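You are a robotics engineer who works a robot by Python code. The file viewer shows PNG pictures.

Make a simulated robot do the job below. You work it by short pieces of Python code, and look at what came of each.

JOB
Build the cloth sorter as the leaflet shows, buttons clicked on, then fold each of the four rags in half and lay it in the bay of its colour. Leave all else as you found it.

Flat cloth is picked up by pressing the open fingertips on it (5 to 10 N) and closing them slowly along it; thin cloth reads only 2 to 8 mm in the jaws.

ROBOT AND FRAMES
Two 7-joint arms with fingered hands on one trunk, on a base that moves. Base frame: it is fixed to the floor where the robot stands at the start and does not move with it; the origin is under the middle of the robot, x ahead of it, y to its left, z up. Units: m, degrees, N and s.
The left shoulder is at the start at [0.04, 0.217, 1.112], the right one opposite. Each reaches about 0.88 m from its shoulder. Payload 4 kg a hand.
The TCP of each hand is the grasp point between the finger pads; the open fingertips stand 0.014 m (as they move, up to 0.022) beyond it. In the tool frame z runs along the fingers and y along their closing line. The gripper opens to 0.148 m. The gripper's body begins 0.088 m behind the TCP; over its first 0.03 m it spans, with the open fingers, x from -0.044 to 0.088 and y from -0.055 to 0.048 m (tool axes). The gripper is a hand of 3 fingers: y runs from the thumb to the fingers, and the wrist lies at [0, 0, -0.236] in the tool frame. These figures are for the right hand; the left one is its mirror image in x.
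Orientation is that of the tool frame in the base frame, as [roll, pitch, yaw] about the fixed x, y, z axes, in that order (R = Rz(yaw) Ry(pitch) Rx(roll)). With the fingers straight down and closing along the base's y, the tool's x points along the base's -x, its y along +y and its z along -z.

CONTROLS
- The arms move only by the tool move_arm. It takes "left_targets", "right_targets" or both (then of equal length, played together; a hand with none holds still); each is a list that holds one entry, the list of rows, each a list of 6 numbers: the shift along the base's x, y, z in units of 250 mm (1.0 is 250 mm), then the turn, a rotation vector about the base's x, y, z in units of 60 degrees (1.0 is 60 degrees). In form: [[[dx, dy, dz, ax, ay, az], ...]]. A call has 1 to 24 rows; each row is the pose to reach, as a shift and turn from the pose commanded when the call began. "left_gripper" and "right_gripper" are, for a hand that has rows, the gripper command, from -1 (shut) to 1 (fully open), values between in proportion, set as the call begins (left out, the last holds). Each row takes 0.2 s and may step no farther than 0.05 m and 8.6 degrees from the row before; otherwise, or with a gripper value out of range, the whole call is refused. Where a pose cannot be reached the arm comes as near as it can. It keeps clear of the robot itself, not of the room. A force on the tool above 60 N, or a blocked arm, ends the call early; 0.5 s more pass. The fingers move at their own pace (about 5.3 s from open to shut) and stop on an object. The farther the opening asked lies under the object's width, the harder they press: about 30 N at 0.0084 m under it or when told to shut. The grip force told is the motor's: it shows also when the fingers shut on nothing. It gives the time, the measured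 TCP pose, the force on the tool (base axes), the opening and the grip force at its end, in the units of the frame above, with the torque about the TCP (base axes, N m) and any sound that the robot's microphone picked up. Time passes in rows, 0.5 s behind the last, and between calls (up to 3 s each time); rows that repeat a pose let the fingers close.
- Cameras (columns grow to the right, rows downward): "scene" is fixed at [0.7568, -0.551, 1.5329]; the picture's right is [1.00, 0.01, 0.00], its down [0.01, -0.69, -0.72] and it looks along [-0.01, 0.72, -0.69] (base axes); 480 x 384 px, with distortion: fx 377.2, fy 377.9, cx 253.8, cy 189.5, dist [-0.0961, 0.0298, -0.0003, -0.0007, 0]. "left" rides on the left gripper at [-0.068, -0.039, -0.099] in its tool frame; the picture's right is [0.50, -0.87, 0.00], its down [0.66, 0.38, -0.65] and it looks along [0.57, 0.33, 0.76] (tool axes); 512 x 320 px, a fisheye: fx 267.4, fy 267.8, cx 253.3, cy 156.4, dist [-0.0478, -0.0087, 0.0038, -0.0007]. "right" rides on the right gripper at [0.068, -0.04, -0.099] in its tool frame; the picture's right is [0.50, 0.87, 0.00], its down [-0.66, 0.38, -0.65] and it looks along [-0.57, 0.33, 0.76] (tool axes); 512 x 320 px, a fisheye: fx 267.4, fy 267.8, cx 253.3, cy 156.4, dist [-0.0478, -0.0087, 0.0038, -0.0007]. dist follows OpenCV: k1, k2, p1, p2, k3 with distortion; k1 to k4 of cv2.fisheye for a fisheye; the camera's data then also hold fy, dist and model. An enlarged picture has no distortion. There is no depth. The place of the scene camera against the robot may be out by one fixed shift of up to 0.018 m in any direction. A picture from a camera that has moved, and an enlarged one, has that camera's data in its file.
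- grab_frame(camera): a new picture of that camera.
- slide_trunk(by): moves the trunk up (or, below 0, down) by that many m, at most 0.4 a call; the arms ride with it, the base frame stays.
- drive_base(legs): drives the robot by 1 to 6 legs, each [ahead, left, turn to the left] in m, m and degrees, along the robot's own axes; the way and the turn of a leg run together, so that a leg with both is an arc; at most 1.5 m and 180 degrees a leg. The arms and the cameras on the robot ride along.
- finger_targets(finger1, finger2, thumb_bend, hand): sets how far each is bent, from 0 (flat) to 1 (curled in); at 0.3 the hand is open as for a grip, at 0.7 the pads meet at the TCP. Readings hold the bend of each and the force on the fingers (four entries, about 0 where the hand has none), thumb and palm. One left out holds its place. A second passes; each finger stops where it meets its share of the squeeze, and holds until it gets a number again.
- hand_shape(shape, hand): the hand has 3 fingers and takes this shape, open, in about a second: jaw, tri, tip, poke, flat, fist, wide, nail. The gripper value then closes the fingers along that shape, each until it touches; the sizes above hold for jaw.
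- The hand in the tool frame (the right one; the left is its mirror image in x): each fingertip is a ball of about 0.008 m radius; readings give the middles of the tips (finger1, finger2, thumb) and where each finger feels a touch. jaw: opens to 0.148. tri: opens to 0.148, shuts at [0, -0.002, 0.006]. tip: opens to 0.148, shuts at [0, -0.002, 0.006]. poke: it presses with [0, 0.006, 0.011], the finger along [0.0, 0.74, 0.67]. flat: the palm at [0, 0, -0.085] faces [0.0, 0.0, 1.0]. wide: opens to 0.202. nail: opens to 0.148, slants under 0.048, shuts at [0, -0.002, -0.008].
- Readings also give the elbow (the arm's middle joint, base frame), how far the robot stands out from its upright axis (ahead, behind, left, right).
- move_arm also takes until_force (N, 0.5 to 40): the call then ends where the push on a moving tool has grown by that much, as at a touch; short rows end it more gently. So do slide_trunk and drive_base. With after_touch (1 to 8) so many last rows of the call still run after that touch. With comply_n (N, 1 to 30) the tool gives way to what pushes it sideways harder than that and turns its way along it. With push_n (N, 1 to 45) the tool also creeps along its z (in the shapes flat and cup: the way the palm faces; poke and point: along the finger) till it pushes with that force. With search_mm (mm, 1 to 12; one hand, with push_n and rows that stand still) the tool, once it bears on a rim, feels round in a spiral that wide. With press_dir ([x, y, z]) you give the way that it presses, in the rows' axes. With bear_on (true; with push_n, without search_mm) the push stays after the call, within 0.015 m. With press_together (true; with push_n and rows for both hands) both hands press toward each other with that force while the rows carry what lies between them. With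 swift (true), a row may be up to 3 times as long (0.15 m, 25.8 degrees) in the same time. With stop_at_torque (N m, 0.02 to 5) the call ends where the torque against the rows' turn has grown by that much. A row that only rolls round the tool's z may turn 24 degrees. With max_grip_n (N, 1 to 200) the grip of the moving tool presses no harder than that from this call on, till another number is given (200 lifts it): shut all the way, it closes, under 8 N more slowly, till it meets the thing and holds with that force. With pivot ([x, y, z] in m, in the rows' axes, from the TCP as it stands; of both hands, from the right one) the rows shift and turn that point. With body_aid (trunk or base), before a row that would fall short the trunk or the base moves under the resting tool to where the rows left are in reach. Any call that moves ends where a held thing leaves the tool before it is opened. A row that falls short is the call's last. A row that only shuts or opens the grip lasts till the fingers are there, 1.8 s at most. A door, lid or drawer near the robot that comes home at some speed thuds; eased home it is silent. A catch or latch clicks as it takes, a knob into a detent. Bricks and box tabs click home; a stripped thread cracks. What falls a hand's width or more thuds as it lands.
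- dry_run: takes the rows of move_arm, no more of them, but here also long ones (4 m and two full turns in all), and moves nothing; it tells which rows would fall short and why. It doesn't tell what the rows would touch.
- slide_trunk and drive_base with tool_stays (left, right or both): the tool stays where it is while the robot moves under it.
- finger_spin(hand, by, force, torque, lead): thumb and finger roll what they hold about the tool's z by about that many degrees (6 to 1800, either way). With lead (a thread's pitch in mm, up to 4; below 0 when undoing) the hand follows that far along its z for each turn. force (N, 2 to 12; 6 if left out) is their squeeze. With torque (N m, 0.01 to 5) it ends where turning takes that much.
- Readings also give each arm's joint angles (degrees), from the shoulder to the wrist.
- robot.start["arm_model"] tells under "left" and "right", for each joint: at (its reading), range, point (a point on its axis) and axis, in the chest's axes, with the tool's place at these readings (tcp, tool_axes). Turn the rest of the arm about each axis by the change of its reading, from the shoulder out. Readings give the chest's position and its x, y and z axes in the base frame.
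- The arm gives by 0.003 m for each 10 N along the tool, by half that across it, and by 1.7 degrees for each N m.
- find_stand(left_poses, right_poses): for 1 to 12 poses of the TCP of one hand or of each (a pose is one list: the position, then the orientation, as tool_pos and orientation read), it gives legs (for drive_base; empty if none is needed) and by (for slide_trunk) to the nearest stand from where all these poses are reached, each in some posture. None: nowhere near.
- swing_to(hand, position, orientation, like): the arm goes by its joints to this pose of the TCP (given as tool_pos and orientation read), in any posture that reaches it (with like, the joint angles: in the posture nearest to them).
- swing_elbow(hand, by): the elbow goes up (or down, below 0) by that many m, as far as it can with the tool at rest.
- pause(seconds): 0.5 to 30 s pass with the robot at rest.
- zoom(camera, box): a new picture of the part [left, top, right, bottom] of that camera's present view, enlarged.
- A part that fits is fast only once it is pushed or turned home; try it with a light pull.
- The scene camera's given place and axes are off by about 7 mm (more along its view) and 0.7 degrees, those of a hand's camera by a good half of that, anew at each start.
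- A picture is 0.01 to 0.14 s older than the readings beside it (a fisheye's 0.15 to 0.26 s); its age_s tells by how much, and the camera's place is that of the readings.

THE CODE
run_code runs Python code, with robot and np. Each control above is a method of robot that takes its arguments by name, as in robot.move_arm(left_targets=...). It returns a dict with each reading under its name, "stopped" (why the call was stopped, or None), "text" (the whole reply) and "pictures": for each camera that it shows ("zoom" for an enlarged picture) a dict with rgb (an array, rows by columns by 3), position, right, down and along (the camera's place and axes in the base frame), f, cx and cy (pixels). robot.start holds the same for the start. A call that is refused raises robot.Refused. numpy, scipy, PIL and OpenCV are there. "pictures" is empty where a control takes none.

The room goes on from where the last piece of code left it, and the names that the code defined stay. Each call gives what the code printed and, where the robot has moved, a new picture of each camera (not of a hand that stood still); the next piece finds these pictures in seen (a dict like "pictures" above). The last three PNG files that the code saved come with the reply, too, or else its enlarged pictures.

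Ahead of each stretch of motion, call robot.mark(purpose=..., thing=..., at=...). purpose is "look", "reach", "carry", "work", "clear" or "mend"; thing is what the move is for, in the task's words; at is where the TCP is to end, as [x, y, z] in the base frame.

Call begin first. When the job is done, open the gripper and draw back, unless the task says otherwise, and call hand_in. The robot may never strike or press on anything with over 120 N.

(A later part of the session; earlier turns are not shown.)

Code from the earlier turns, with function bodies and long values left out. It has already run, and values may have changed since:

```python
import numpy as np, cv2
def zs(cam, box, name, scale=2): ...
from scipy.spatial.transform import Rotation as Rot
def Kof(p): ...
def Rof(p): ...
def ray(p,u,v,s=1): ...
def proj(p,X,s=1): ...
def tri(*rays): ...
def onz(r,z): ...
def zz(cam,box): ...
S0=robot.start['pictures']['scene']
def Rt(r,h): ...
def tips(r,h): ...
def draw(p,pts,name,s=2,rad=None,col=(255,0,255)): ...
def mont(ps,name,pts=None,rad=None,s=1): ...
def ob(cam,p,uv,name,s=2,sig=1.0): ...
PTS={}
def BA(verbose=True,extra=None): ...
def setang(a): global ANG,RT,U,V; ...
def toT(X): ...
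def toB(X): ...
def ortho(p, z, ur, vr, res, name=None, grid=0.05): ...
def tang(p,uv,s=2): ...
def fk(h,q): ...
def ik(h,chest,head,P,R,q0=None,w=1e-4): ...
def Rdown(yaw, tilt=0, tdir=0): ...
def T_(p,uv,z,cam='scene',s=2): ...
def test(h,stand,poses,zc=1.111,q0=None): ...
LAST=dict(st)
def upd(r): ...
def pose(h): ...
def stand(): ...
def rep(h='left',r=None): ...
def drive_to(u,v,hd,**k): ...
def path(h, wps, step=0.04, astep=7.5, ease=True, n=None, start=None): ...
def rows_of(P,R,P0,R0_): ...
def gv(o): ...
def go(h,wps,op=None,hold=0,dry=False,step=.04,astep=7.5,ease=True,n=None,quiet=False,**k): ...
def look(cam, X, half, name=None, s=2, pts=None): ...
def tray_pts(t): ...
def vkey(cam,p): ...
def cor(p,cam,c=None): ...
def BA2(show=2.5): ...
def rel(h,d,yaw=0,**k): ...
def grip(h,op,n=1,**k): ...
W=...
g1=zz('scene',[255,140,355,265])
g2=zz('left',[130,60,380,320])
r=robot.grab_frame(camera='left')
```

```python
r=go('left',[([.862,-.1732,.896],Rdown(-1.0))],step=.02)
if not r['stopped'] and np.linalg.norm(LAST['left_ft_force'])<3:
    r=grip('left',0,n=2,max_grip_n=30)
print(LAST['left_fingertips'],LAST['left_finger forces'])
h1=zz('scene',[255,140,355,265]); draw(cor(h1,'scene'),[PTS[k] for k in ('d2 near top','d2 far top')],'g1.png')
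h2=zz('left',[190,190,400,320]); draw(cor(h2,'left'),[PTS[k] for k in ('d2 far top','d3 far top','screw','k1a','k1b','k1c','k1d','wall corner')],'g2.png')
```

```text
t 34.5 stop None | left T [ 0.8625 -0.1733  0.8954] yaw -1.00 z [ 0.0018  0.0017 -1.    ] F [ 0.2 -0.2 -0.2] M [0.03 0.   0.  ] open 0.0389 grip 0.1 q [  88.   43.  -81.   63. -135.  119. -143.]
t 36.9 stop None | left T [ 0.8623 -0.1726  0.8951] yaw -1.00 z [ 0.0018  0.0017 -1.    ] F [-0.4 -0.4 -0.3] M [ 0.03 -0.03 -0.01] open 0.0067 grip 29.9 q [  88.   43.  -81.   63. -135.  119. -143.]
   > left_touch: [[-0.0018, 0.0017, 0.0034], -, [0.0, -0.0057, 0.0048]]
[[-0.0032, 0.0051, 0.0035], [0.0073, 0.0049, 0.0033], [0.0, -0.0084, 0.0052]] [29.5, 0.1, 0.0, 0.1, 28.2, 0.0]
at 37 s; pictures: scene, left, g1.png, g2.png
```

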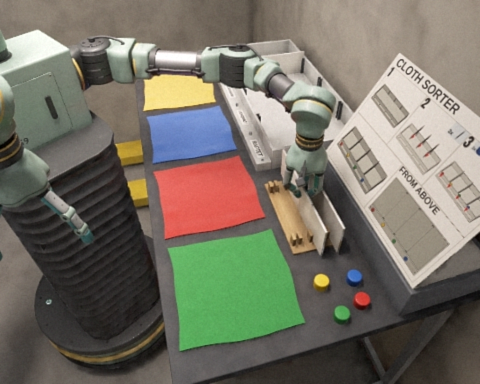

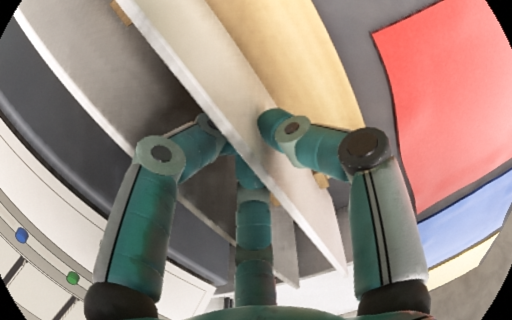

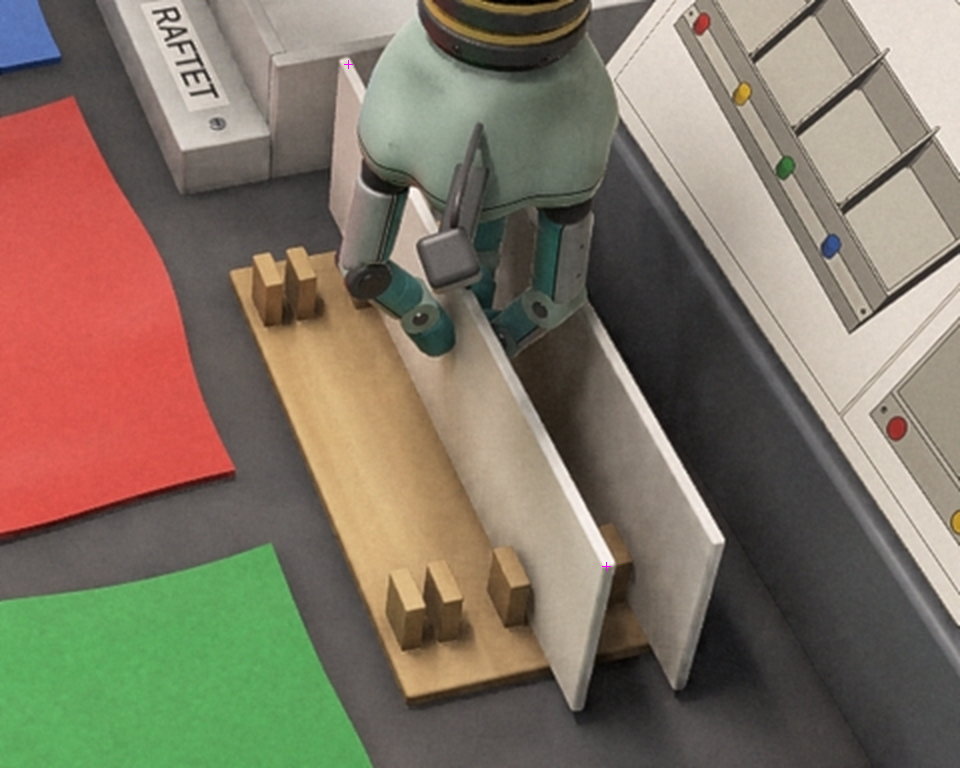

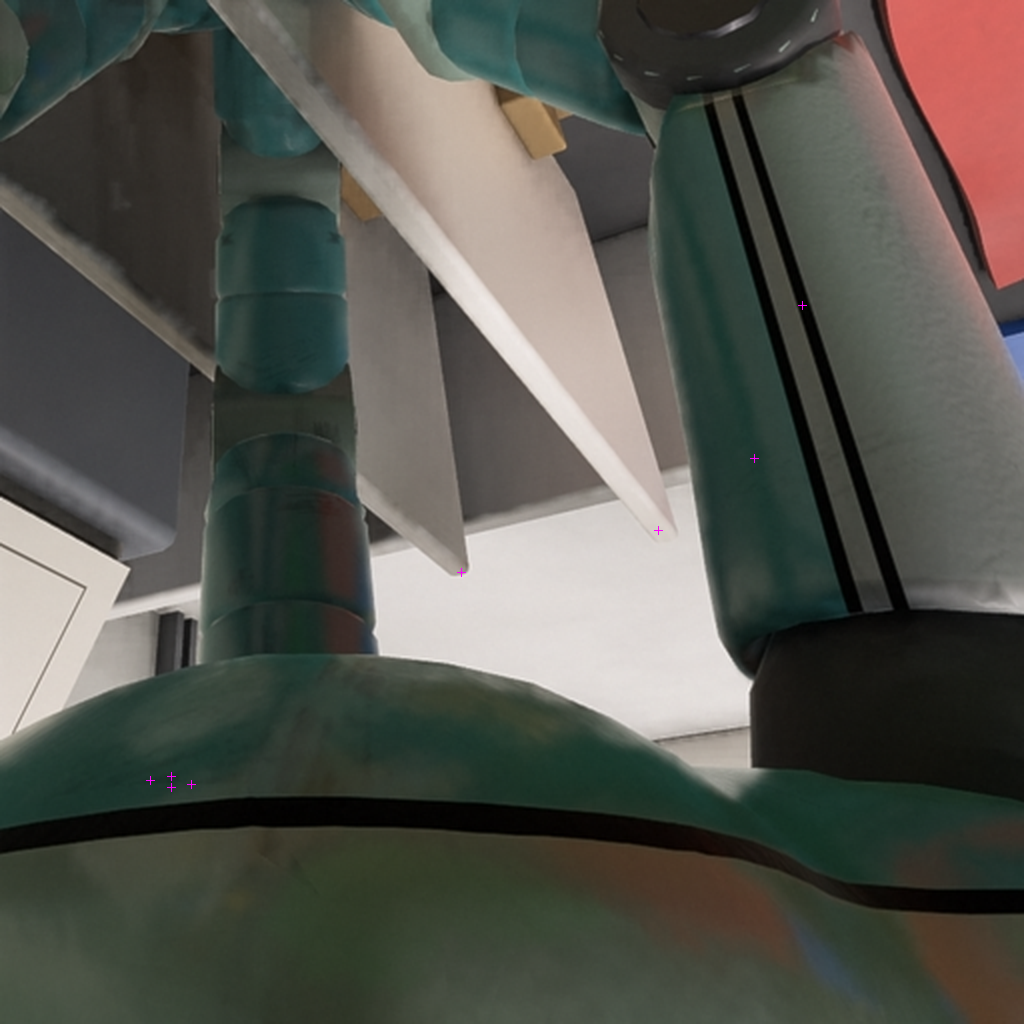

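```python
robot.mark(purpose='carry',thing='second divider',at=toB([.994,.3526,.892]).tolist())
W=[([.862,-.1726,.945],Rdown(-1.0)),([.862,-.15,1.0],Rdown(0)),([.885,.08,1.02],Rdown(36)),([.97,.29,1.005],Rdown(82)),([.994,.3526,.985],Rdown(89.5)),([.994,.3526,.962],Rdown(89.5))]
r=go('left',W,step=.035,astep=6.5,hold=1)
def slotviews(i):
    c=proj(cor(S0,'scene'),(PTS['slotF%d'%i]+PTS['slotB%d'%i])/2)[0]
    w=56 if i==3 else (58 if i==2 else 64)
    g1=zz('scene',[int(c[0]-w),int(c[1]-w*.9),int(c[0]+w),int(c[1]+w*.7)]); draw(cor(g1,'scene'),[PTS[k%i] for k in ('slotF%d','slotB%d')],'g1.png')
    g2=zz('left',[260,120,420,290]); draw(cor(g2,'left'),[PTS[k%i] for k in ('slotF%d','f%da','f%db')],'g2.png')
    g3=zz('left',[15,10,115,110]); draw(cor(g3,'left'),[PTS[k%i] for k in ('slotB%d','k%da','k%db')],'g3.png')
    return g1,g2,g3
g1,g2,g3=slotviews(2)
```

```text
t 42.7 stop None | left T [0.9942 0.3526 0.9622] yaw 89.40 z [ 0.0001  0.0087 -1.    ] F [-0.2 -0.4 -1. ] M [ 0.04 -0.05  0.03] open 0.0067 grip 30.1 q [  72.   99.  -58.   63. -142.  131. -114.]
   > left_touch: [-, -, [0.0006, -0.005, 0.0047]]
at 43 s; pictures: scene, left, g1.png, g2.png, g3.png
```

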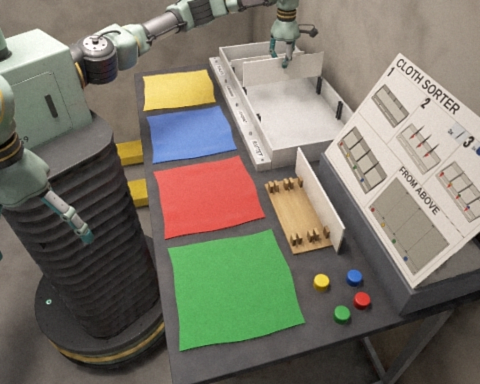

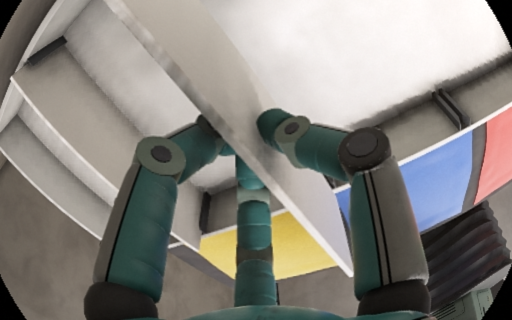

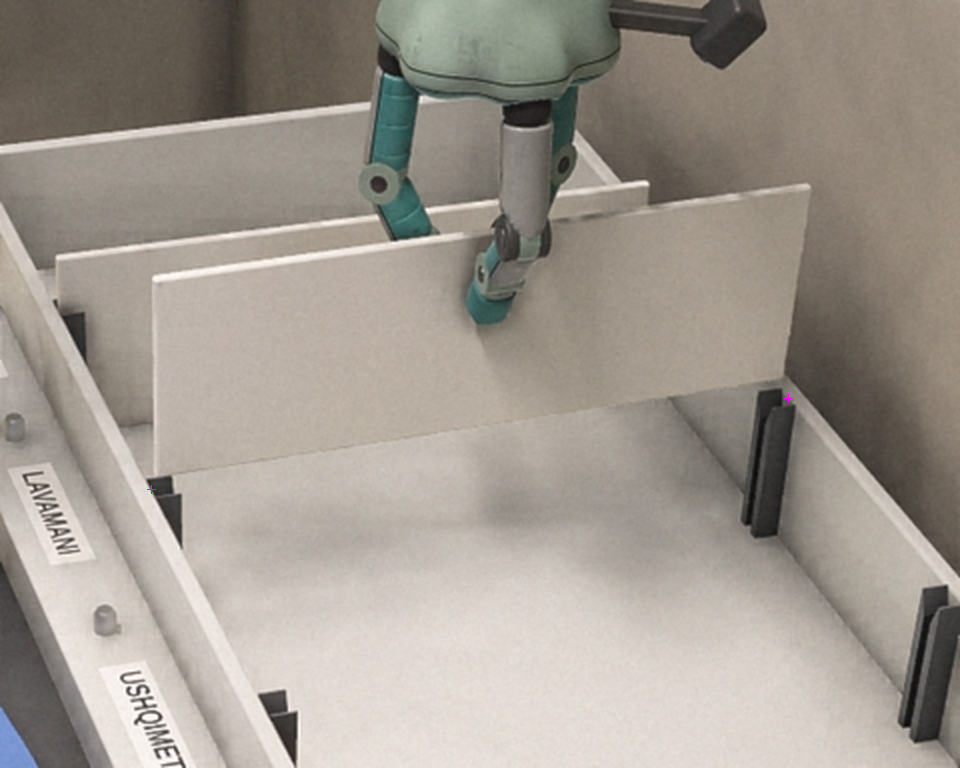

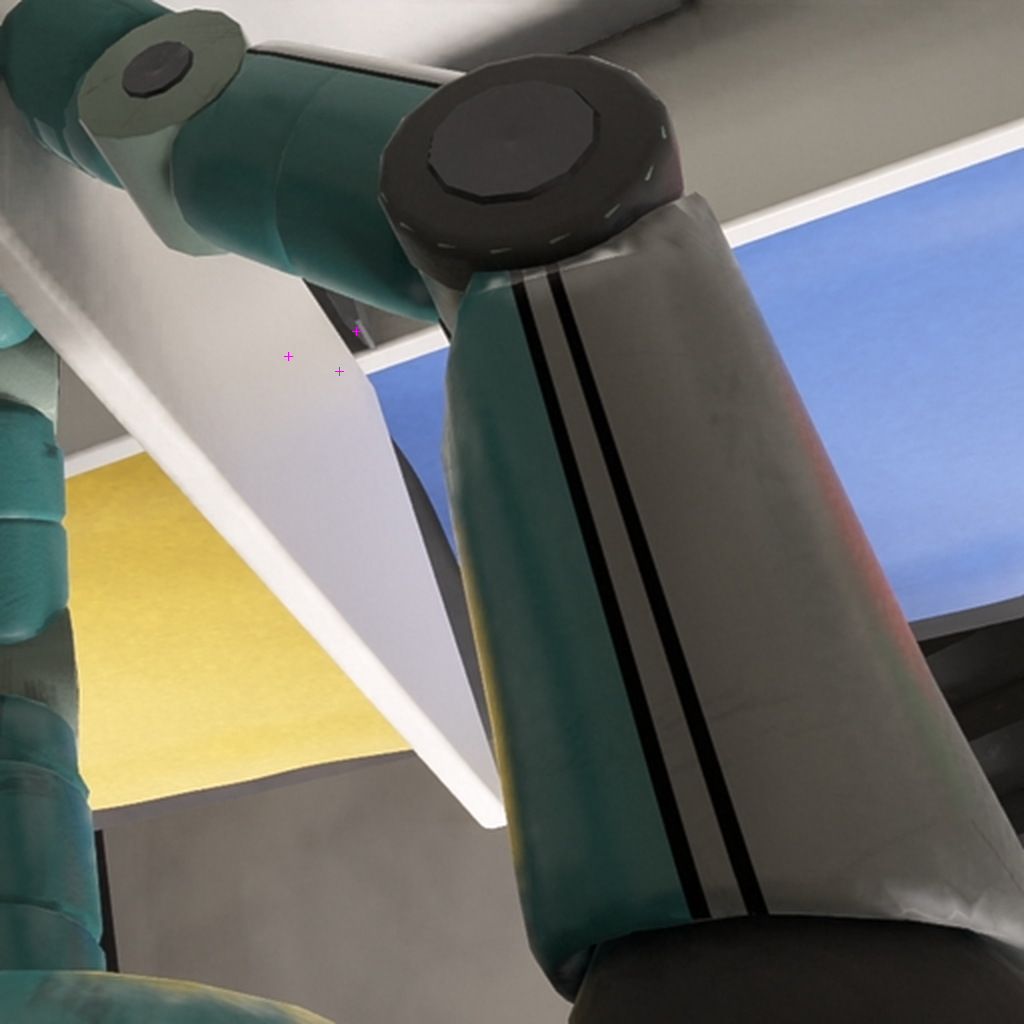

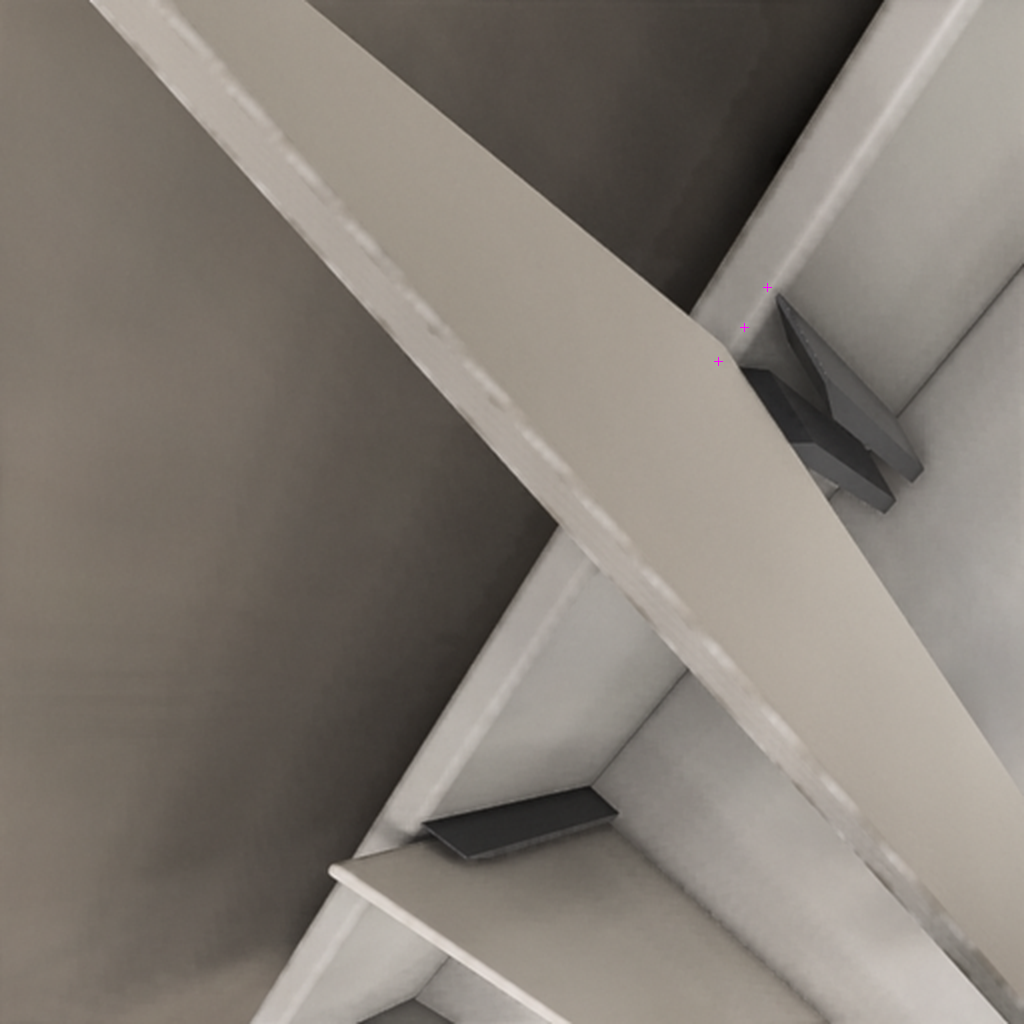

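```python
for n,uv in {'k2a':(778,294),'k2c':(825,390),'k3a':(422,824),'k3c':(467,858)}.items(): ob('left',g3,uv,n)
ob('left',g2,(360,332),'f2a'); ob('left',h2,(459,571),'d3 far top')
BA2(4)
def plate(g1,g2,g3,i,sb,sf,lb,lf,stop=None,ltop=None):
    G=cor(g1,'scene'); B,e1_=tri(ray(G,*sb,2),ray(cor(g3,'left'),*lb,2)); F,e2_=tri(ray(G,*sf,2),ray(cor(g2,'left'),*lf,2))
    B,F=toT(B),toT(F); SF,SB=toT(PTS['slotF%d'%i]),toT(PTS['slotB%d'%i])
    print('back',B,e1_,'front',F,e2_,'slot',SF,SB)
    if stop is not None: print('top front',toT(tri(ray(G,*stop,2),ray(cor(g2,'left'),*ltop,2))[0]))
    dvB=SB[1]-(B[1]+.0028); dvF=SF[1]-(F[1]+.0028)
    print('du',((SF+SB)-(B+F))[0]/2,'dv',(dvB+dvF)/2,'dyaw',np.degrees((dvB-dvF)/.286),'pitch dz',B[2]-F[2])
plate(g1,g2,g3,2,(784,377),(158,477),(725,342),(375,385),(157,282),(508,822))
```

```text
rms 0.6143221384147816
scene [  5.8246   0.6365 -12.7422] [-0.808   0.1147 -0.1831]
left [-1.2119  2.4839 -0.3194] [-0.1071 -0.0527  0.164 ]
right [2.5758 0.7891 1.5282] [ 0.3575  0.1926 -0.248 ]
{'u': 0.8488, 'v': 0.3505, 'yaw': 0.0035, 'D': 0.29, 'w': 0.0068, 'p': 0.1675, 'Lh': 0.3418, 'zt': 0.8896, 'zf': 0.8247, 'zl': 0.8495, 'z0': 0.8215, 'lw': 0.0443, 'rd': 0.0112, 'm': 0.0075, 'zr': 0.8902, 'ap': -0.0305, 'bp': -0.2059, 'zp': 0.8595, 'bs': 0.3306}
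left [0.4629 0.1805 1.1858] [-0.  -0.2  0.1] [ 0.03 -0.   -0.  ]
left [0.6332 0.0235 1.1862] [-0.3 -0.1  0.3] [ 0.04 -0.    0.05]
left [ 0.8127 -0.0083  1.0589] [-0.2  0.1  1. ] [-0.03  0.08 -0.05]
left [ 0.8141 -0.0093  0.9951] [ 0.3  0.  -0.1] [-0.03  0.06 -0.01]
left [0.855  0.0037 0.9936] [ 0.1  0.  -0. ] [-0.    0.01 -0.  ]
left [0.8805 0.7627 1.0771] [ 0.4  0.1 -0.5] [-0.05 -0.04  0.16]
left [0.9281 0.6016 1.0606] [-0.3  0.1 -0.7] [ 0.03 -0.12 -0.11]
right [ 0.3331 -0.1601  1.1688] [0. 0. 0.] [-0.02 -0.   -0.01]
right [ 0.3679 -0.1586  1.1687] [ 0.1 -0.   0.1] [ 0.06  0.02 -0.02]
  out scene wall corner [1.5686 4.8715]
back [1.137  0.3549 0.898 ] [0.0002, 0.0002] front [0.8509 0.3448 0.8978] [0.0005, 0.0005] slot [0.8488 0.3505 0.8896] [1.1388 0.3515 0.8896]
top front [0.8513 0.3442 0.9845]
du -0.00014511190647548133 dv -0.0016285799683453117 dyaw -1.8153021861915017 pitch dz 0.0001779223719691192
at 43 s; pictures: none, as the robot has not moved
```

```python
robot.mark(purpose='work',thing='second divider into its slots',at=toB([.994,.351,.892]).tolist())
P,R=pose('left'); P=toT(P); R2=Rot.from_euler('z',-1.8,degrees=True).as_matrix()@R
r=go('left',[(P+[0,-.0016,-.004],R2),(P+[0,-.0016,-.076],R2)],step=.005,astep=1,ease=False,until_force=10)
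g1,g2,g3=slotviews(2)
```

```text
t 47.4 stop stopped in row 17 (left hand): the force on the tool changed by as much as was asked; the commanded pose now lies on the row's line, as far along as the tool got | left T [0.9937 0.3509 0.8911] yaw 87.50 z [ 0.0055  0.005  -1.    ] F [-0.3 -0.   2.4] M [0.05 0.05 0.  ] open 0.0068 grip 30.0 q [  76.  101.  -77.   66. -123.  109. -102.]
   > left_touch: [-, -, [0.0001, -0.0047, 0.0049]]
   > stopped in row 17 (left hand): the force on the tool changed by as much as was asked; the commanded pose now lies on the row's line, as far along as the tool got
at 47 s; pictures: scene, left, g1.png, g2.png, g3.png
```

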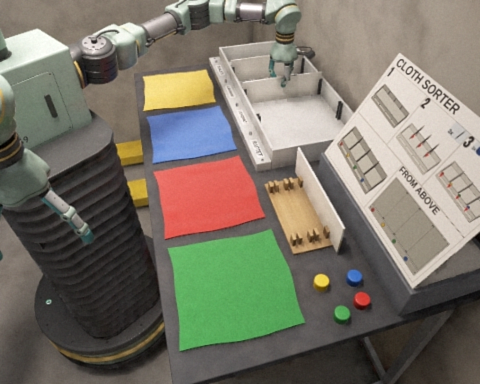

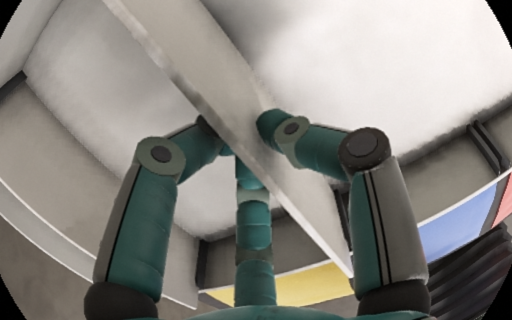

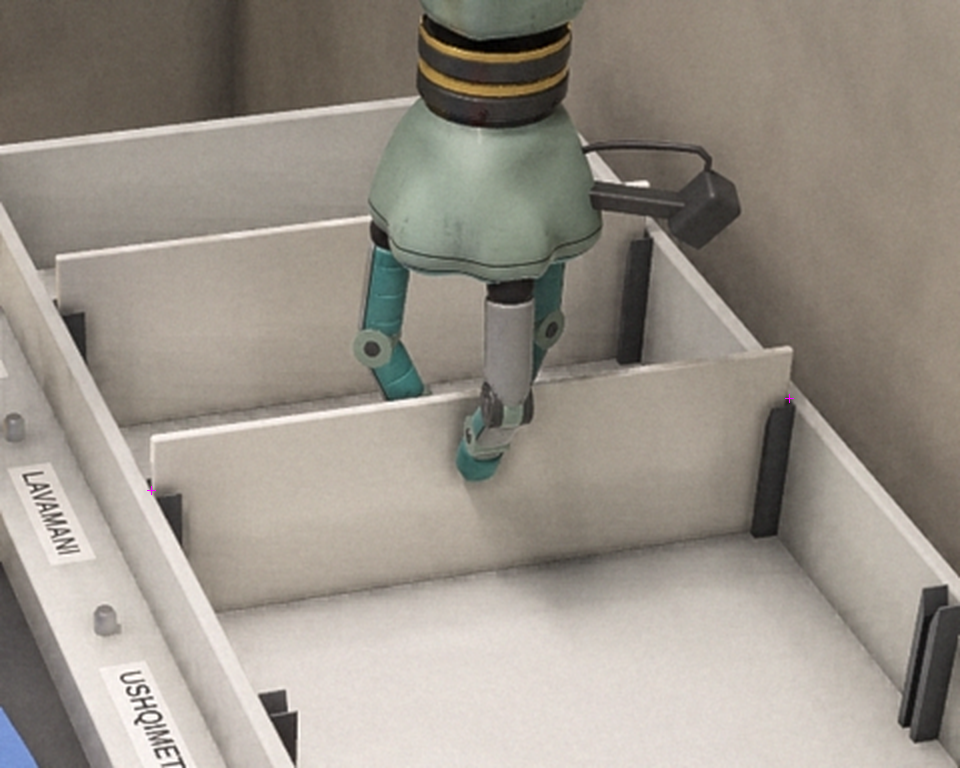

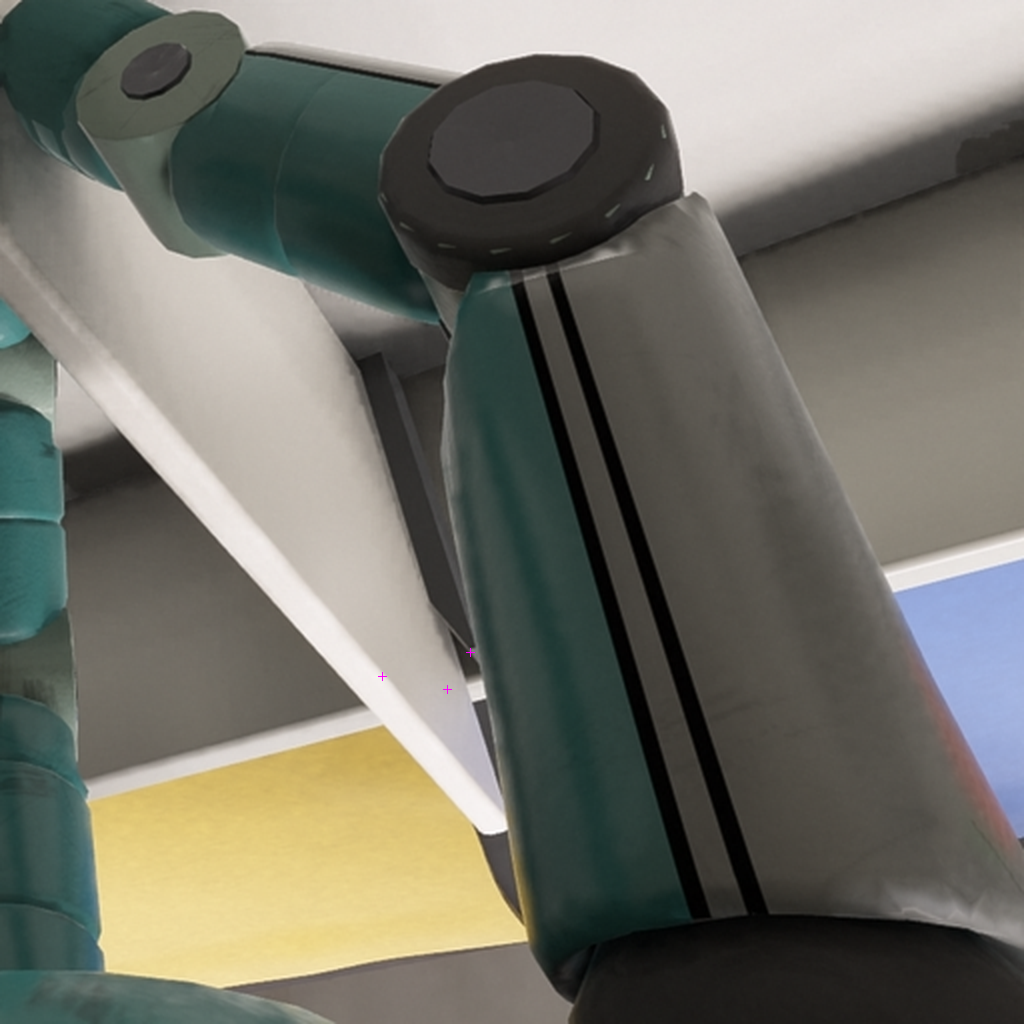

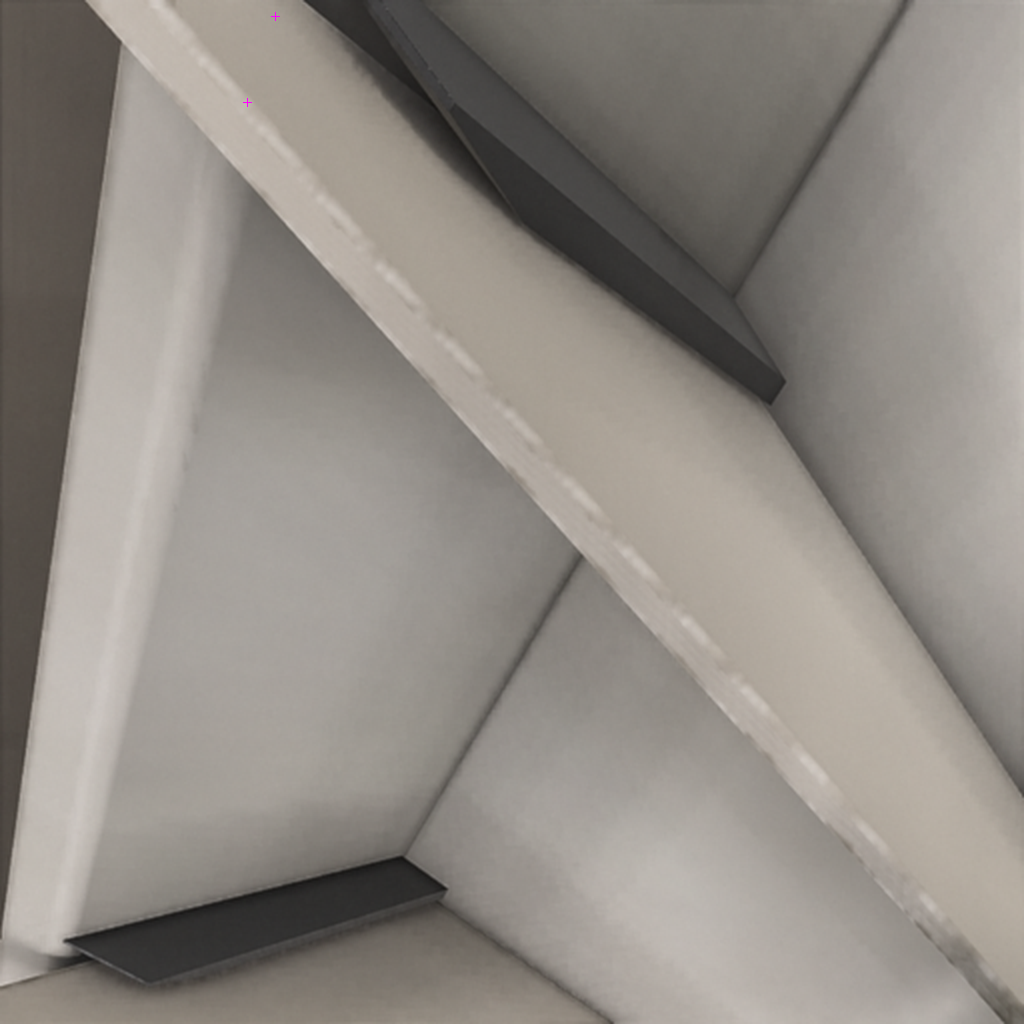

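```python
C=toT((PTS['d3 near top']+PTS['d3 far top'])/2); print(C,toT(PTS['d3 near top']),toT(PTS['d3 far top']))
G=[C[0]+.0025,C[1],.896]
W=[([.9937,.351,.935],Rdown(87.5)),([.985,.31,.97],Rdown(82)),([.915,.06,.985],Rdown(34)),([G[0],G[1]+.015,.97],Rdown(1)),([G[0],G[1],.94],Rdown(-1.0))]
r=go('left',W+[(G,None)],dry=True)
if 'every row is in reach' in r['text']:
    robot.mark(purpose='clear',thing='second divider',at=toB([.994,.351,.96]).tolist())
    r=grip('left',.04)
    robot.mark(purpose='reach',thing='third divider',at=toB(G).tolist())
    r=go('left',W,step=.045,astep=7.5)
    if abs(toT(pose('left')[0])[0]-G[0])<.003:
        r=go('left',[(G,Rdown(-1.0))],step=.02)
        if not r['stopped'] and np.linalg.norm(LAST['left_ft_force'])<3:
            r=grip('left',0,n=2,max_grip_n=30)
print(LAST['left_fingertips'],LAST['left_finger forces'])
```

```text
[ 0.9016 -0.1734  0.9155] [ 0.8991 -0.3164  0.916 ] [ 0.9041 -0.0303  0.9149]
19 rows: every row is in reach
left fingertips at the last pose, as now bent (base frame): [[0.922, 0.091, 0.891], [0.919, 0.1, 0.892], [0.907, 0.09, 0.89]]
t 49.2 stop None | left T [0.9942 0.3508 0.8913] yaw 87.50 z [ 0.0055  0.0067 -1.    ] F [ 0.  -0.5 -0.1] M [0.09 0.02 0.01] open 0.0407 grip 0.0 q [  76.  101.  -77.   66. -123.  109. -102.]
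t 53.4 stop None | left T [ 0.9046 -0.1738  0.9391] yaw -1.10 z [-0.0068  0.0071 -1.    ] F [0.  0.1 0.1] M [-0.02 -0.    0.02] open 0.0403 grip 0.0 q [  95.   38.  -86.   44. -134.  121. -157.]
t 54.9 stop None | left T [ 0.9036 -0.1734  0.896 ] yaw -1.10 z [-0.0018 -0.0035 -1.    ] F [ 0.3 -0.3  0.2] M [0.06 0.05 0.01] open 0.0403 grip 0.1 q [  90.   40.  -84.   48. -132.  115. -152.]
t 58.0 stop None | left T [ 0.9032 -0.173   0.8962] yaw -1.20 z [-0.0018 -0.0035 -1.    ] F [ 0.5 -0.5 -0.2] M [ 0.06  0.02 -0.02] open 0.0077 grip 30.1 q [  90.   40.  -84.   48. -132.  115. -152.]
   > left_touch: [-, -, [0.0011, -0.005, 0.0042]]
[[-0.0041, 0.0055, 0.0037], [0.006, 0.0056, 0.0028], [0.001, -0.01, 0.0046]] [0.1, 0.0, 0.0, 0.0, 26.9, 0.1]
at 58 s; pictures: scene, left
```

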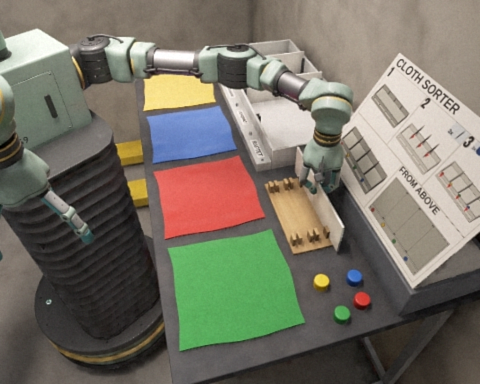

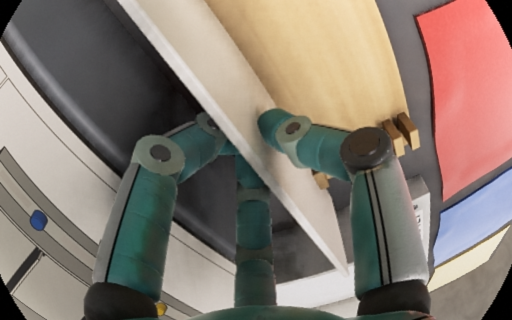

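```python
robot.mark(purpose='carry',thing='third divider',at=toB([.9945,.184,.892]).tolist())
W=[([.903,-.173,.945],Rdown(-1.1)),([.89,-.15,.99],Rdown(0)),([.875,.04,1.01],Rdown(30)),([.915,.15,1.005],Rdown(64)),([.9945,.1845,.985],Rdown(88.7)),([.9945,.1845,.962],Rdown(88.7))]
r=go('left',W,step=.035,astep=7,hold=1)
g1,g2,g3=slotviews(1)
```

```text
t 62.5 stop None | left T [0.9944 0.1847 0.9623] yaw 88.90 z [ 0.0001  0.0052 -1.    ] F [ 0.  -0.2 -1. ] M [0.02 0.   0.02] open 0.0077 grip 30.0 q [ 102.   84.  -85.   68. -145.  134.  -97.]
   > left_touch: [-, -, [-0.0003, -0.0046, 0.0052]]
at 62 s; pictures: scene, left, g1.png, g2.png, g3.png
```

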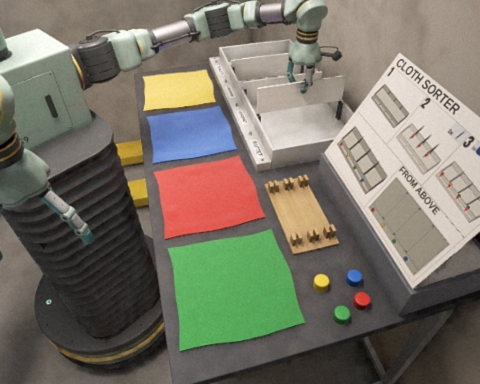

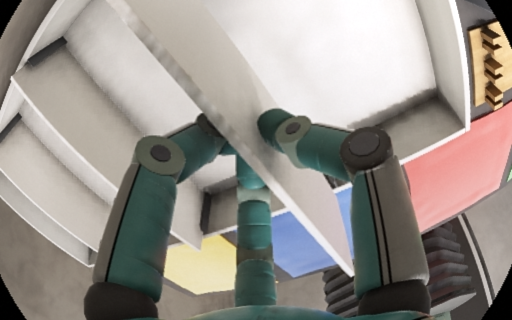

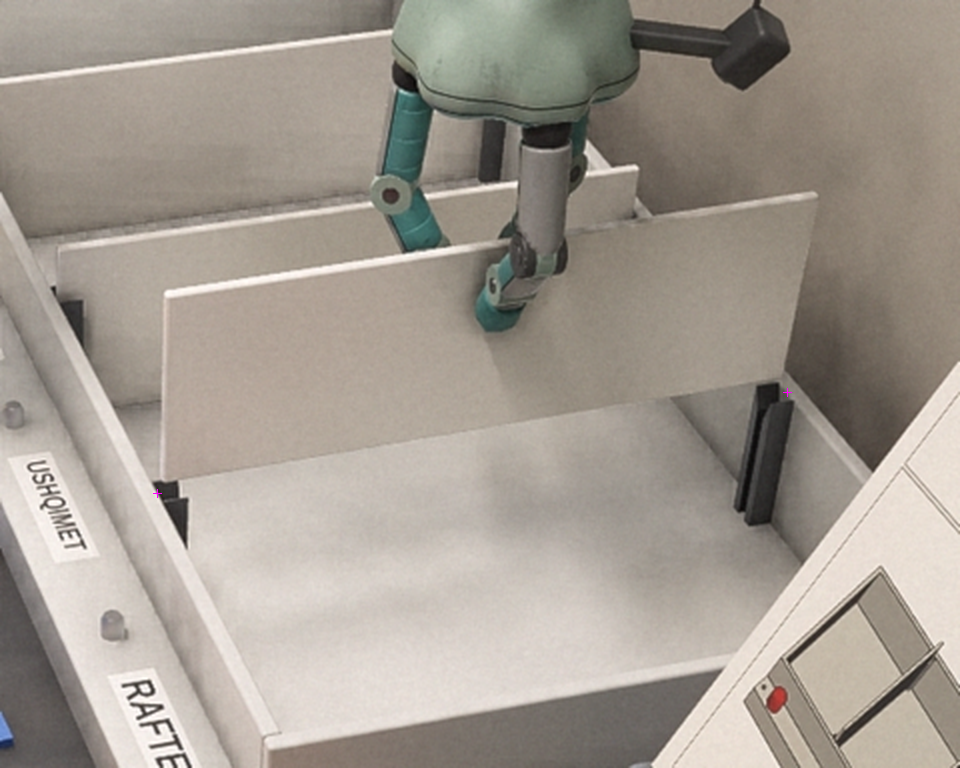

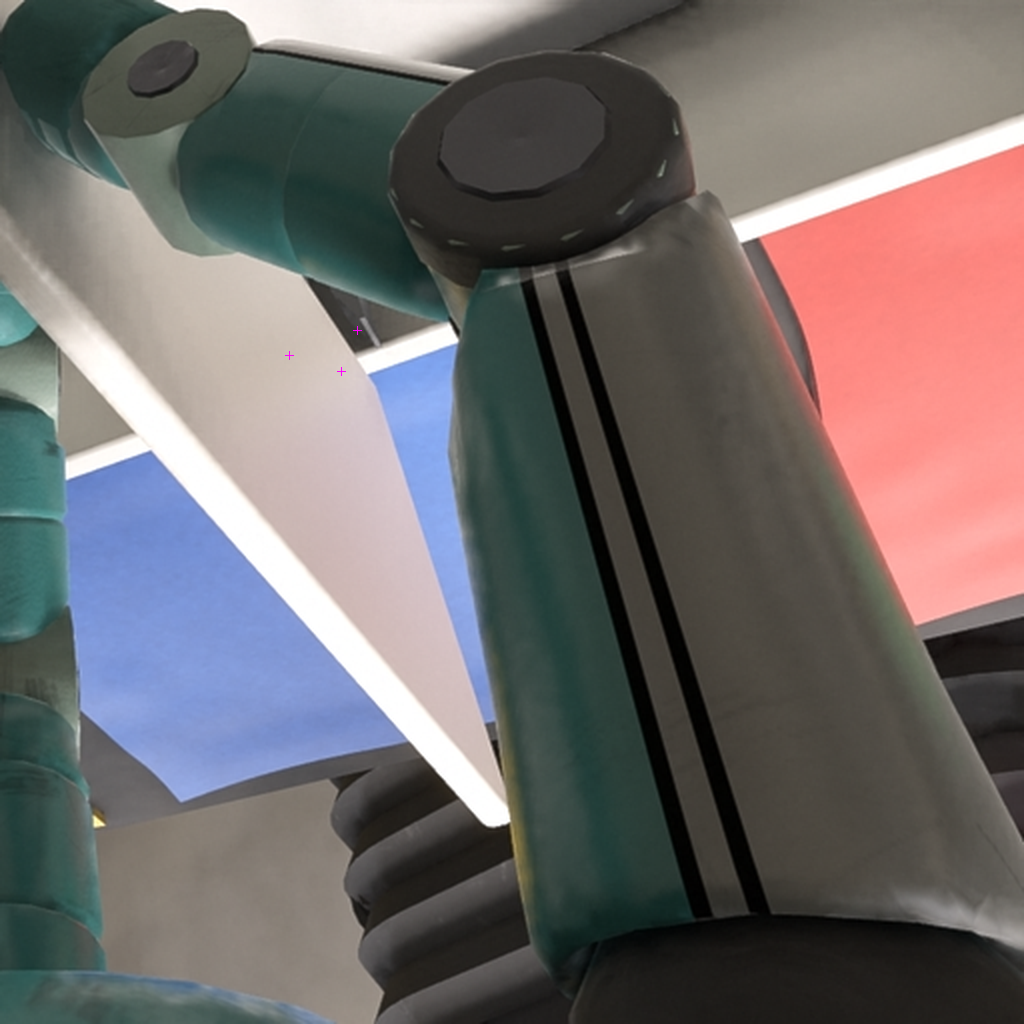

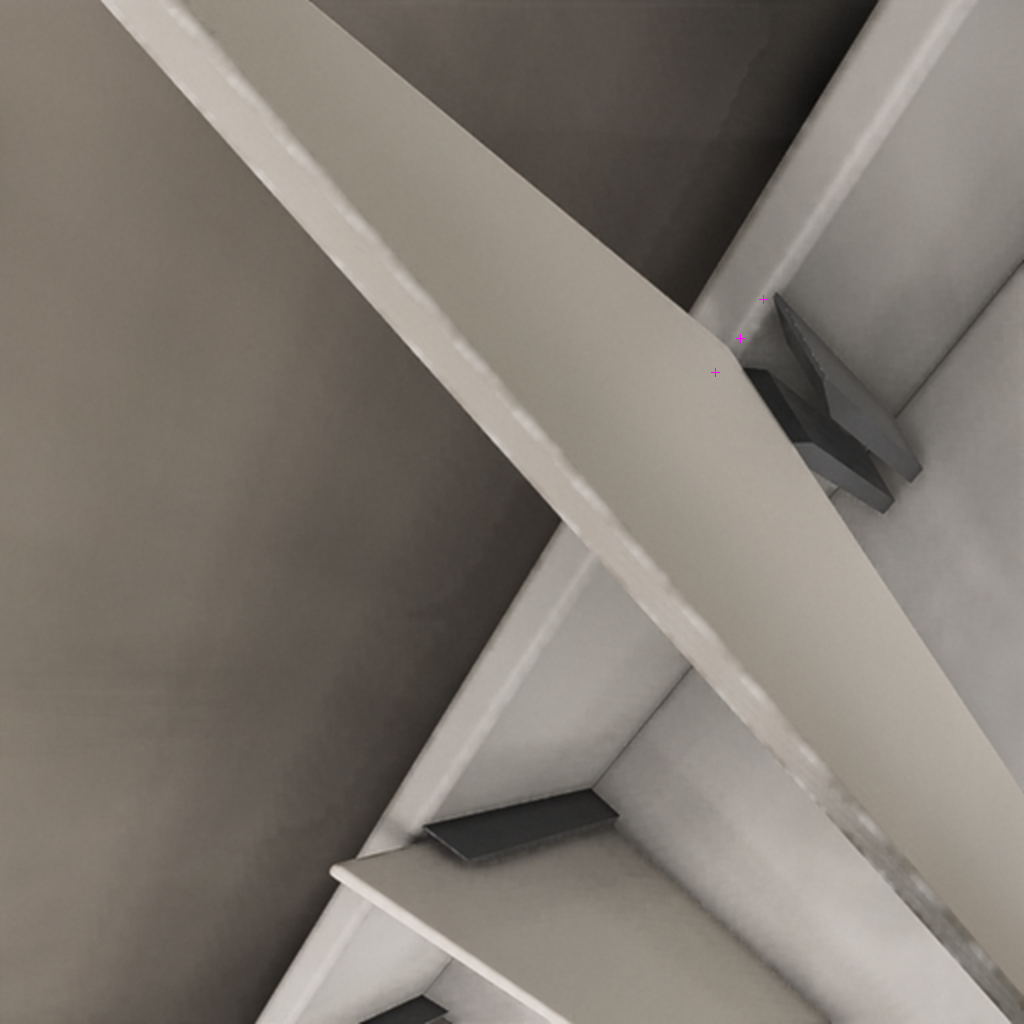

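```python
for n,uv in {'k1a':(776,293),'k1c':(823,389),'k2a':(424,826),'k2c':(468,860)}.items(): ob('left',g3,uv,n)
ob('left',g2,(364,323),'f1a'); ob('left',g2,(181,801),'blu FL')
BA2(4)
plate(g1,g2,g3,1,(784,377),(167,481),(731,350),(376,382),(168,299),(508,820))
```

```text
rms 0.6431779242991098
scene [  5.4867   0.9731 -12.6973] [-0.793   0.1371 -0.1606]
left [-1.2027  2.4683 -0.8261] [-0.1314 -0.1005  0.1434]
right [2.5712 0.7118 1.4005] [ 0.3452  0.1714 -0.2249]
{'u': 0.8489, 'v': 0.3502, 'yaw': 0.0027, 'D': 0.2901, 'w': 0.0067, 'p': 0.1676, 'Lh': 0.342, 'zt': 0.8898, 'zf': 0.8248, 'zl': 0.8497, 'z0': 0.8217, 'lw': 0.0442, 'rd': 0.0113, 'm': 0.0075, 'zr': 0.8903, 'ap': -0.0304, 'bp': -0.206, 'zp': 0.8596, 'bs': 0.3308}
left [0.4629 0.1805 1.1858] [ 0.  -0.2  0.1] [ 0.04  0.   -0.  ]
left [0.6332 0.0235 1.1862] [-0.2 -0.2  0.4] [0.06 0.02 0.1 ]
left [ 0.8127 -0.0083  1.0589] [-0.1  0.   1.1] [-0.01  0.09 -0.02]
left [ 0.8141 -0.0093  0.9951] [ 0.3 -0.1 -0. ] [-0.01  0.05 -0.01]
left [0.855  0.0037 0.9936] [ 0.1 -0.   0. ] [ 0.01  0.01 -0.01]
left [0.8805 0.7627 1.0771] [ 0.7  0.  -0.3] [-0.01 -0.05  0.18]
left [0.9281 0.6016 1.0606] [-0.  -0.  -0.5] [ 0.04 -0.09 -0.07]
left [0.9761 0.4403 1.0609] [-0.8  0.7 -0.7] [-0.16 -0.04 -0.13]
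right [ 0.3331 -0.1601  1.1688] [-0.   0.1  0. ] [-0.02 -0.   -0.01]
right [ 0.3679 -0.1586  1.1687] [ 0.1 -0.   0.1] [ 0.06  0.02 -0.02]
  out scene wall corner [1.4594 4.8838]
back [1.1382 0.1868 0.8955] [0.0004, 0.0004] front [0.852  0.1773 0.8988] [0.0002, 0.0002] slot [0.8494 0.1827 0.8898] [1.1395 0.1835 0.8898]
top front [0.851  0.1772 0.9847]
du -0.0006669523831812629 dv -0.001793308417239431 dyaw -1.7529039440512335 pitch dz -0.0032843373640687457
at 62 s; pictures: none, as the robot has not moved
```

```python
robot.mark(purpose='work',thing='third divider into its slots',at=toB([.9937,.183,.892]).tolist())
P,R=pose('left'); P=toT(P); R2=Rot.from_euler('z',-1.7,degrees=True).as_matrix()@R
r=go('left',[(P+[-.0007,-.0018,-.003],R2),(P+[-.0007,-.0018,-.076],R2)],step=.005,astep=1,ease=False,until_force=10)
g1=zz('scene',[215,40,360,175]); draw(g1,[],'g1.png')
```

```text
t 65.8 stop stopped in row 14 (left hand): the force on the tool changed by as much as was asked; the commanded pose now lies on the row's line, as far along as the tool got | left T [0.9937 0.1829 0.9237] yaw 87.50 z [-0.005   0.0055 -1.    ] F [0.7 0.1 1.2] M [0.02 0.12 0.02] open 0.0083 grip 29.9 q [  95.   85.  -85.   70. -136.  124.  -91.]
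   > left_touch: [-, -, [0.0003, -0.0054, 0.0042]]
   > stopped in row 14 (left hand): the force on the tool changed by as much as was asked; the commanded pose now lies on the row's line, as far along as the tool got
at 66 s; pictures: scene, left, g1.png
```

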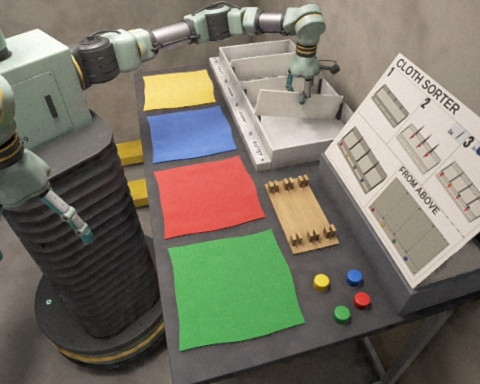

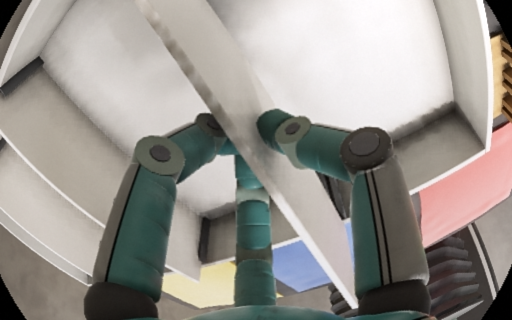

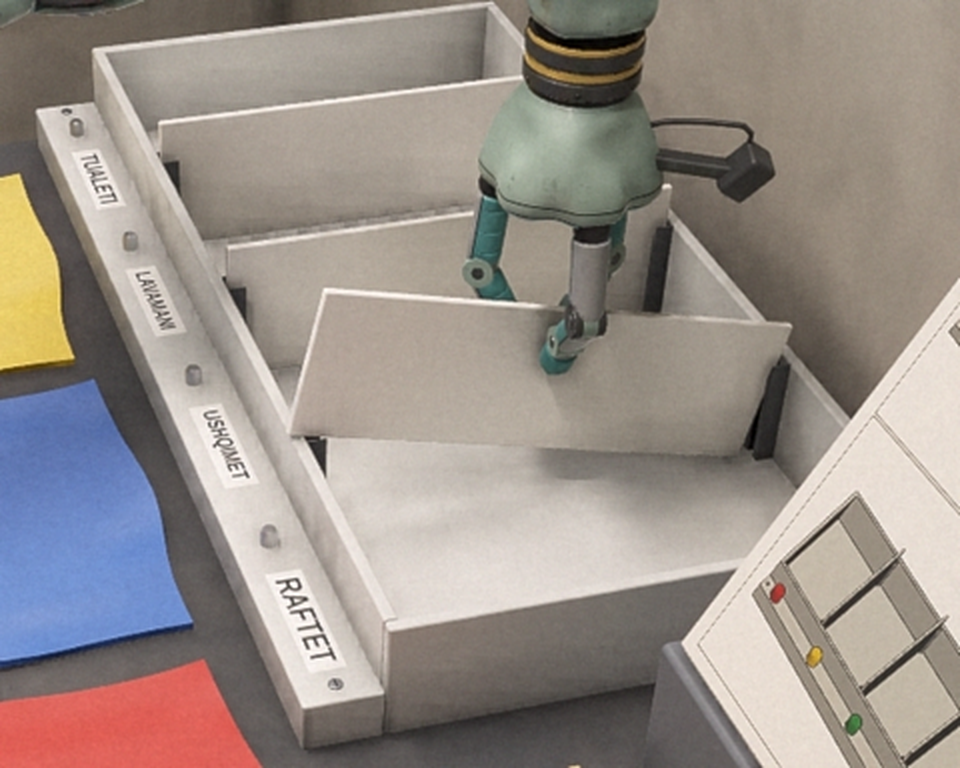

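```python
g1,g2,g3=slotviews(1)
g2=zz('left',[280,170,430,320]); draw(cor(g2,'left'),[PTS[k] for k in ('slotF1','f1a','f1b')],'g2.png')
```

```text
at 66 s; pictures: g1.png, g3.png, g2.png
```

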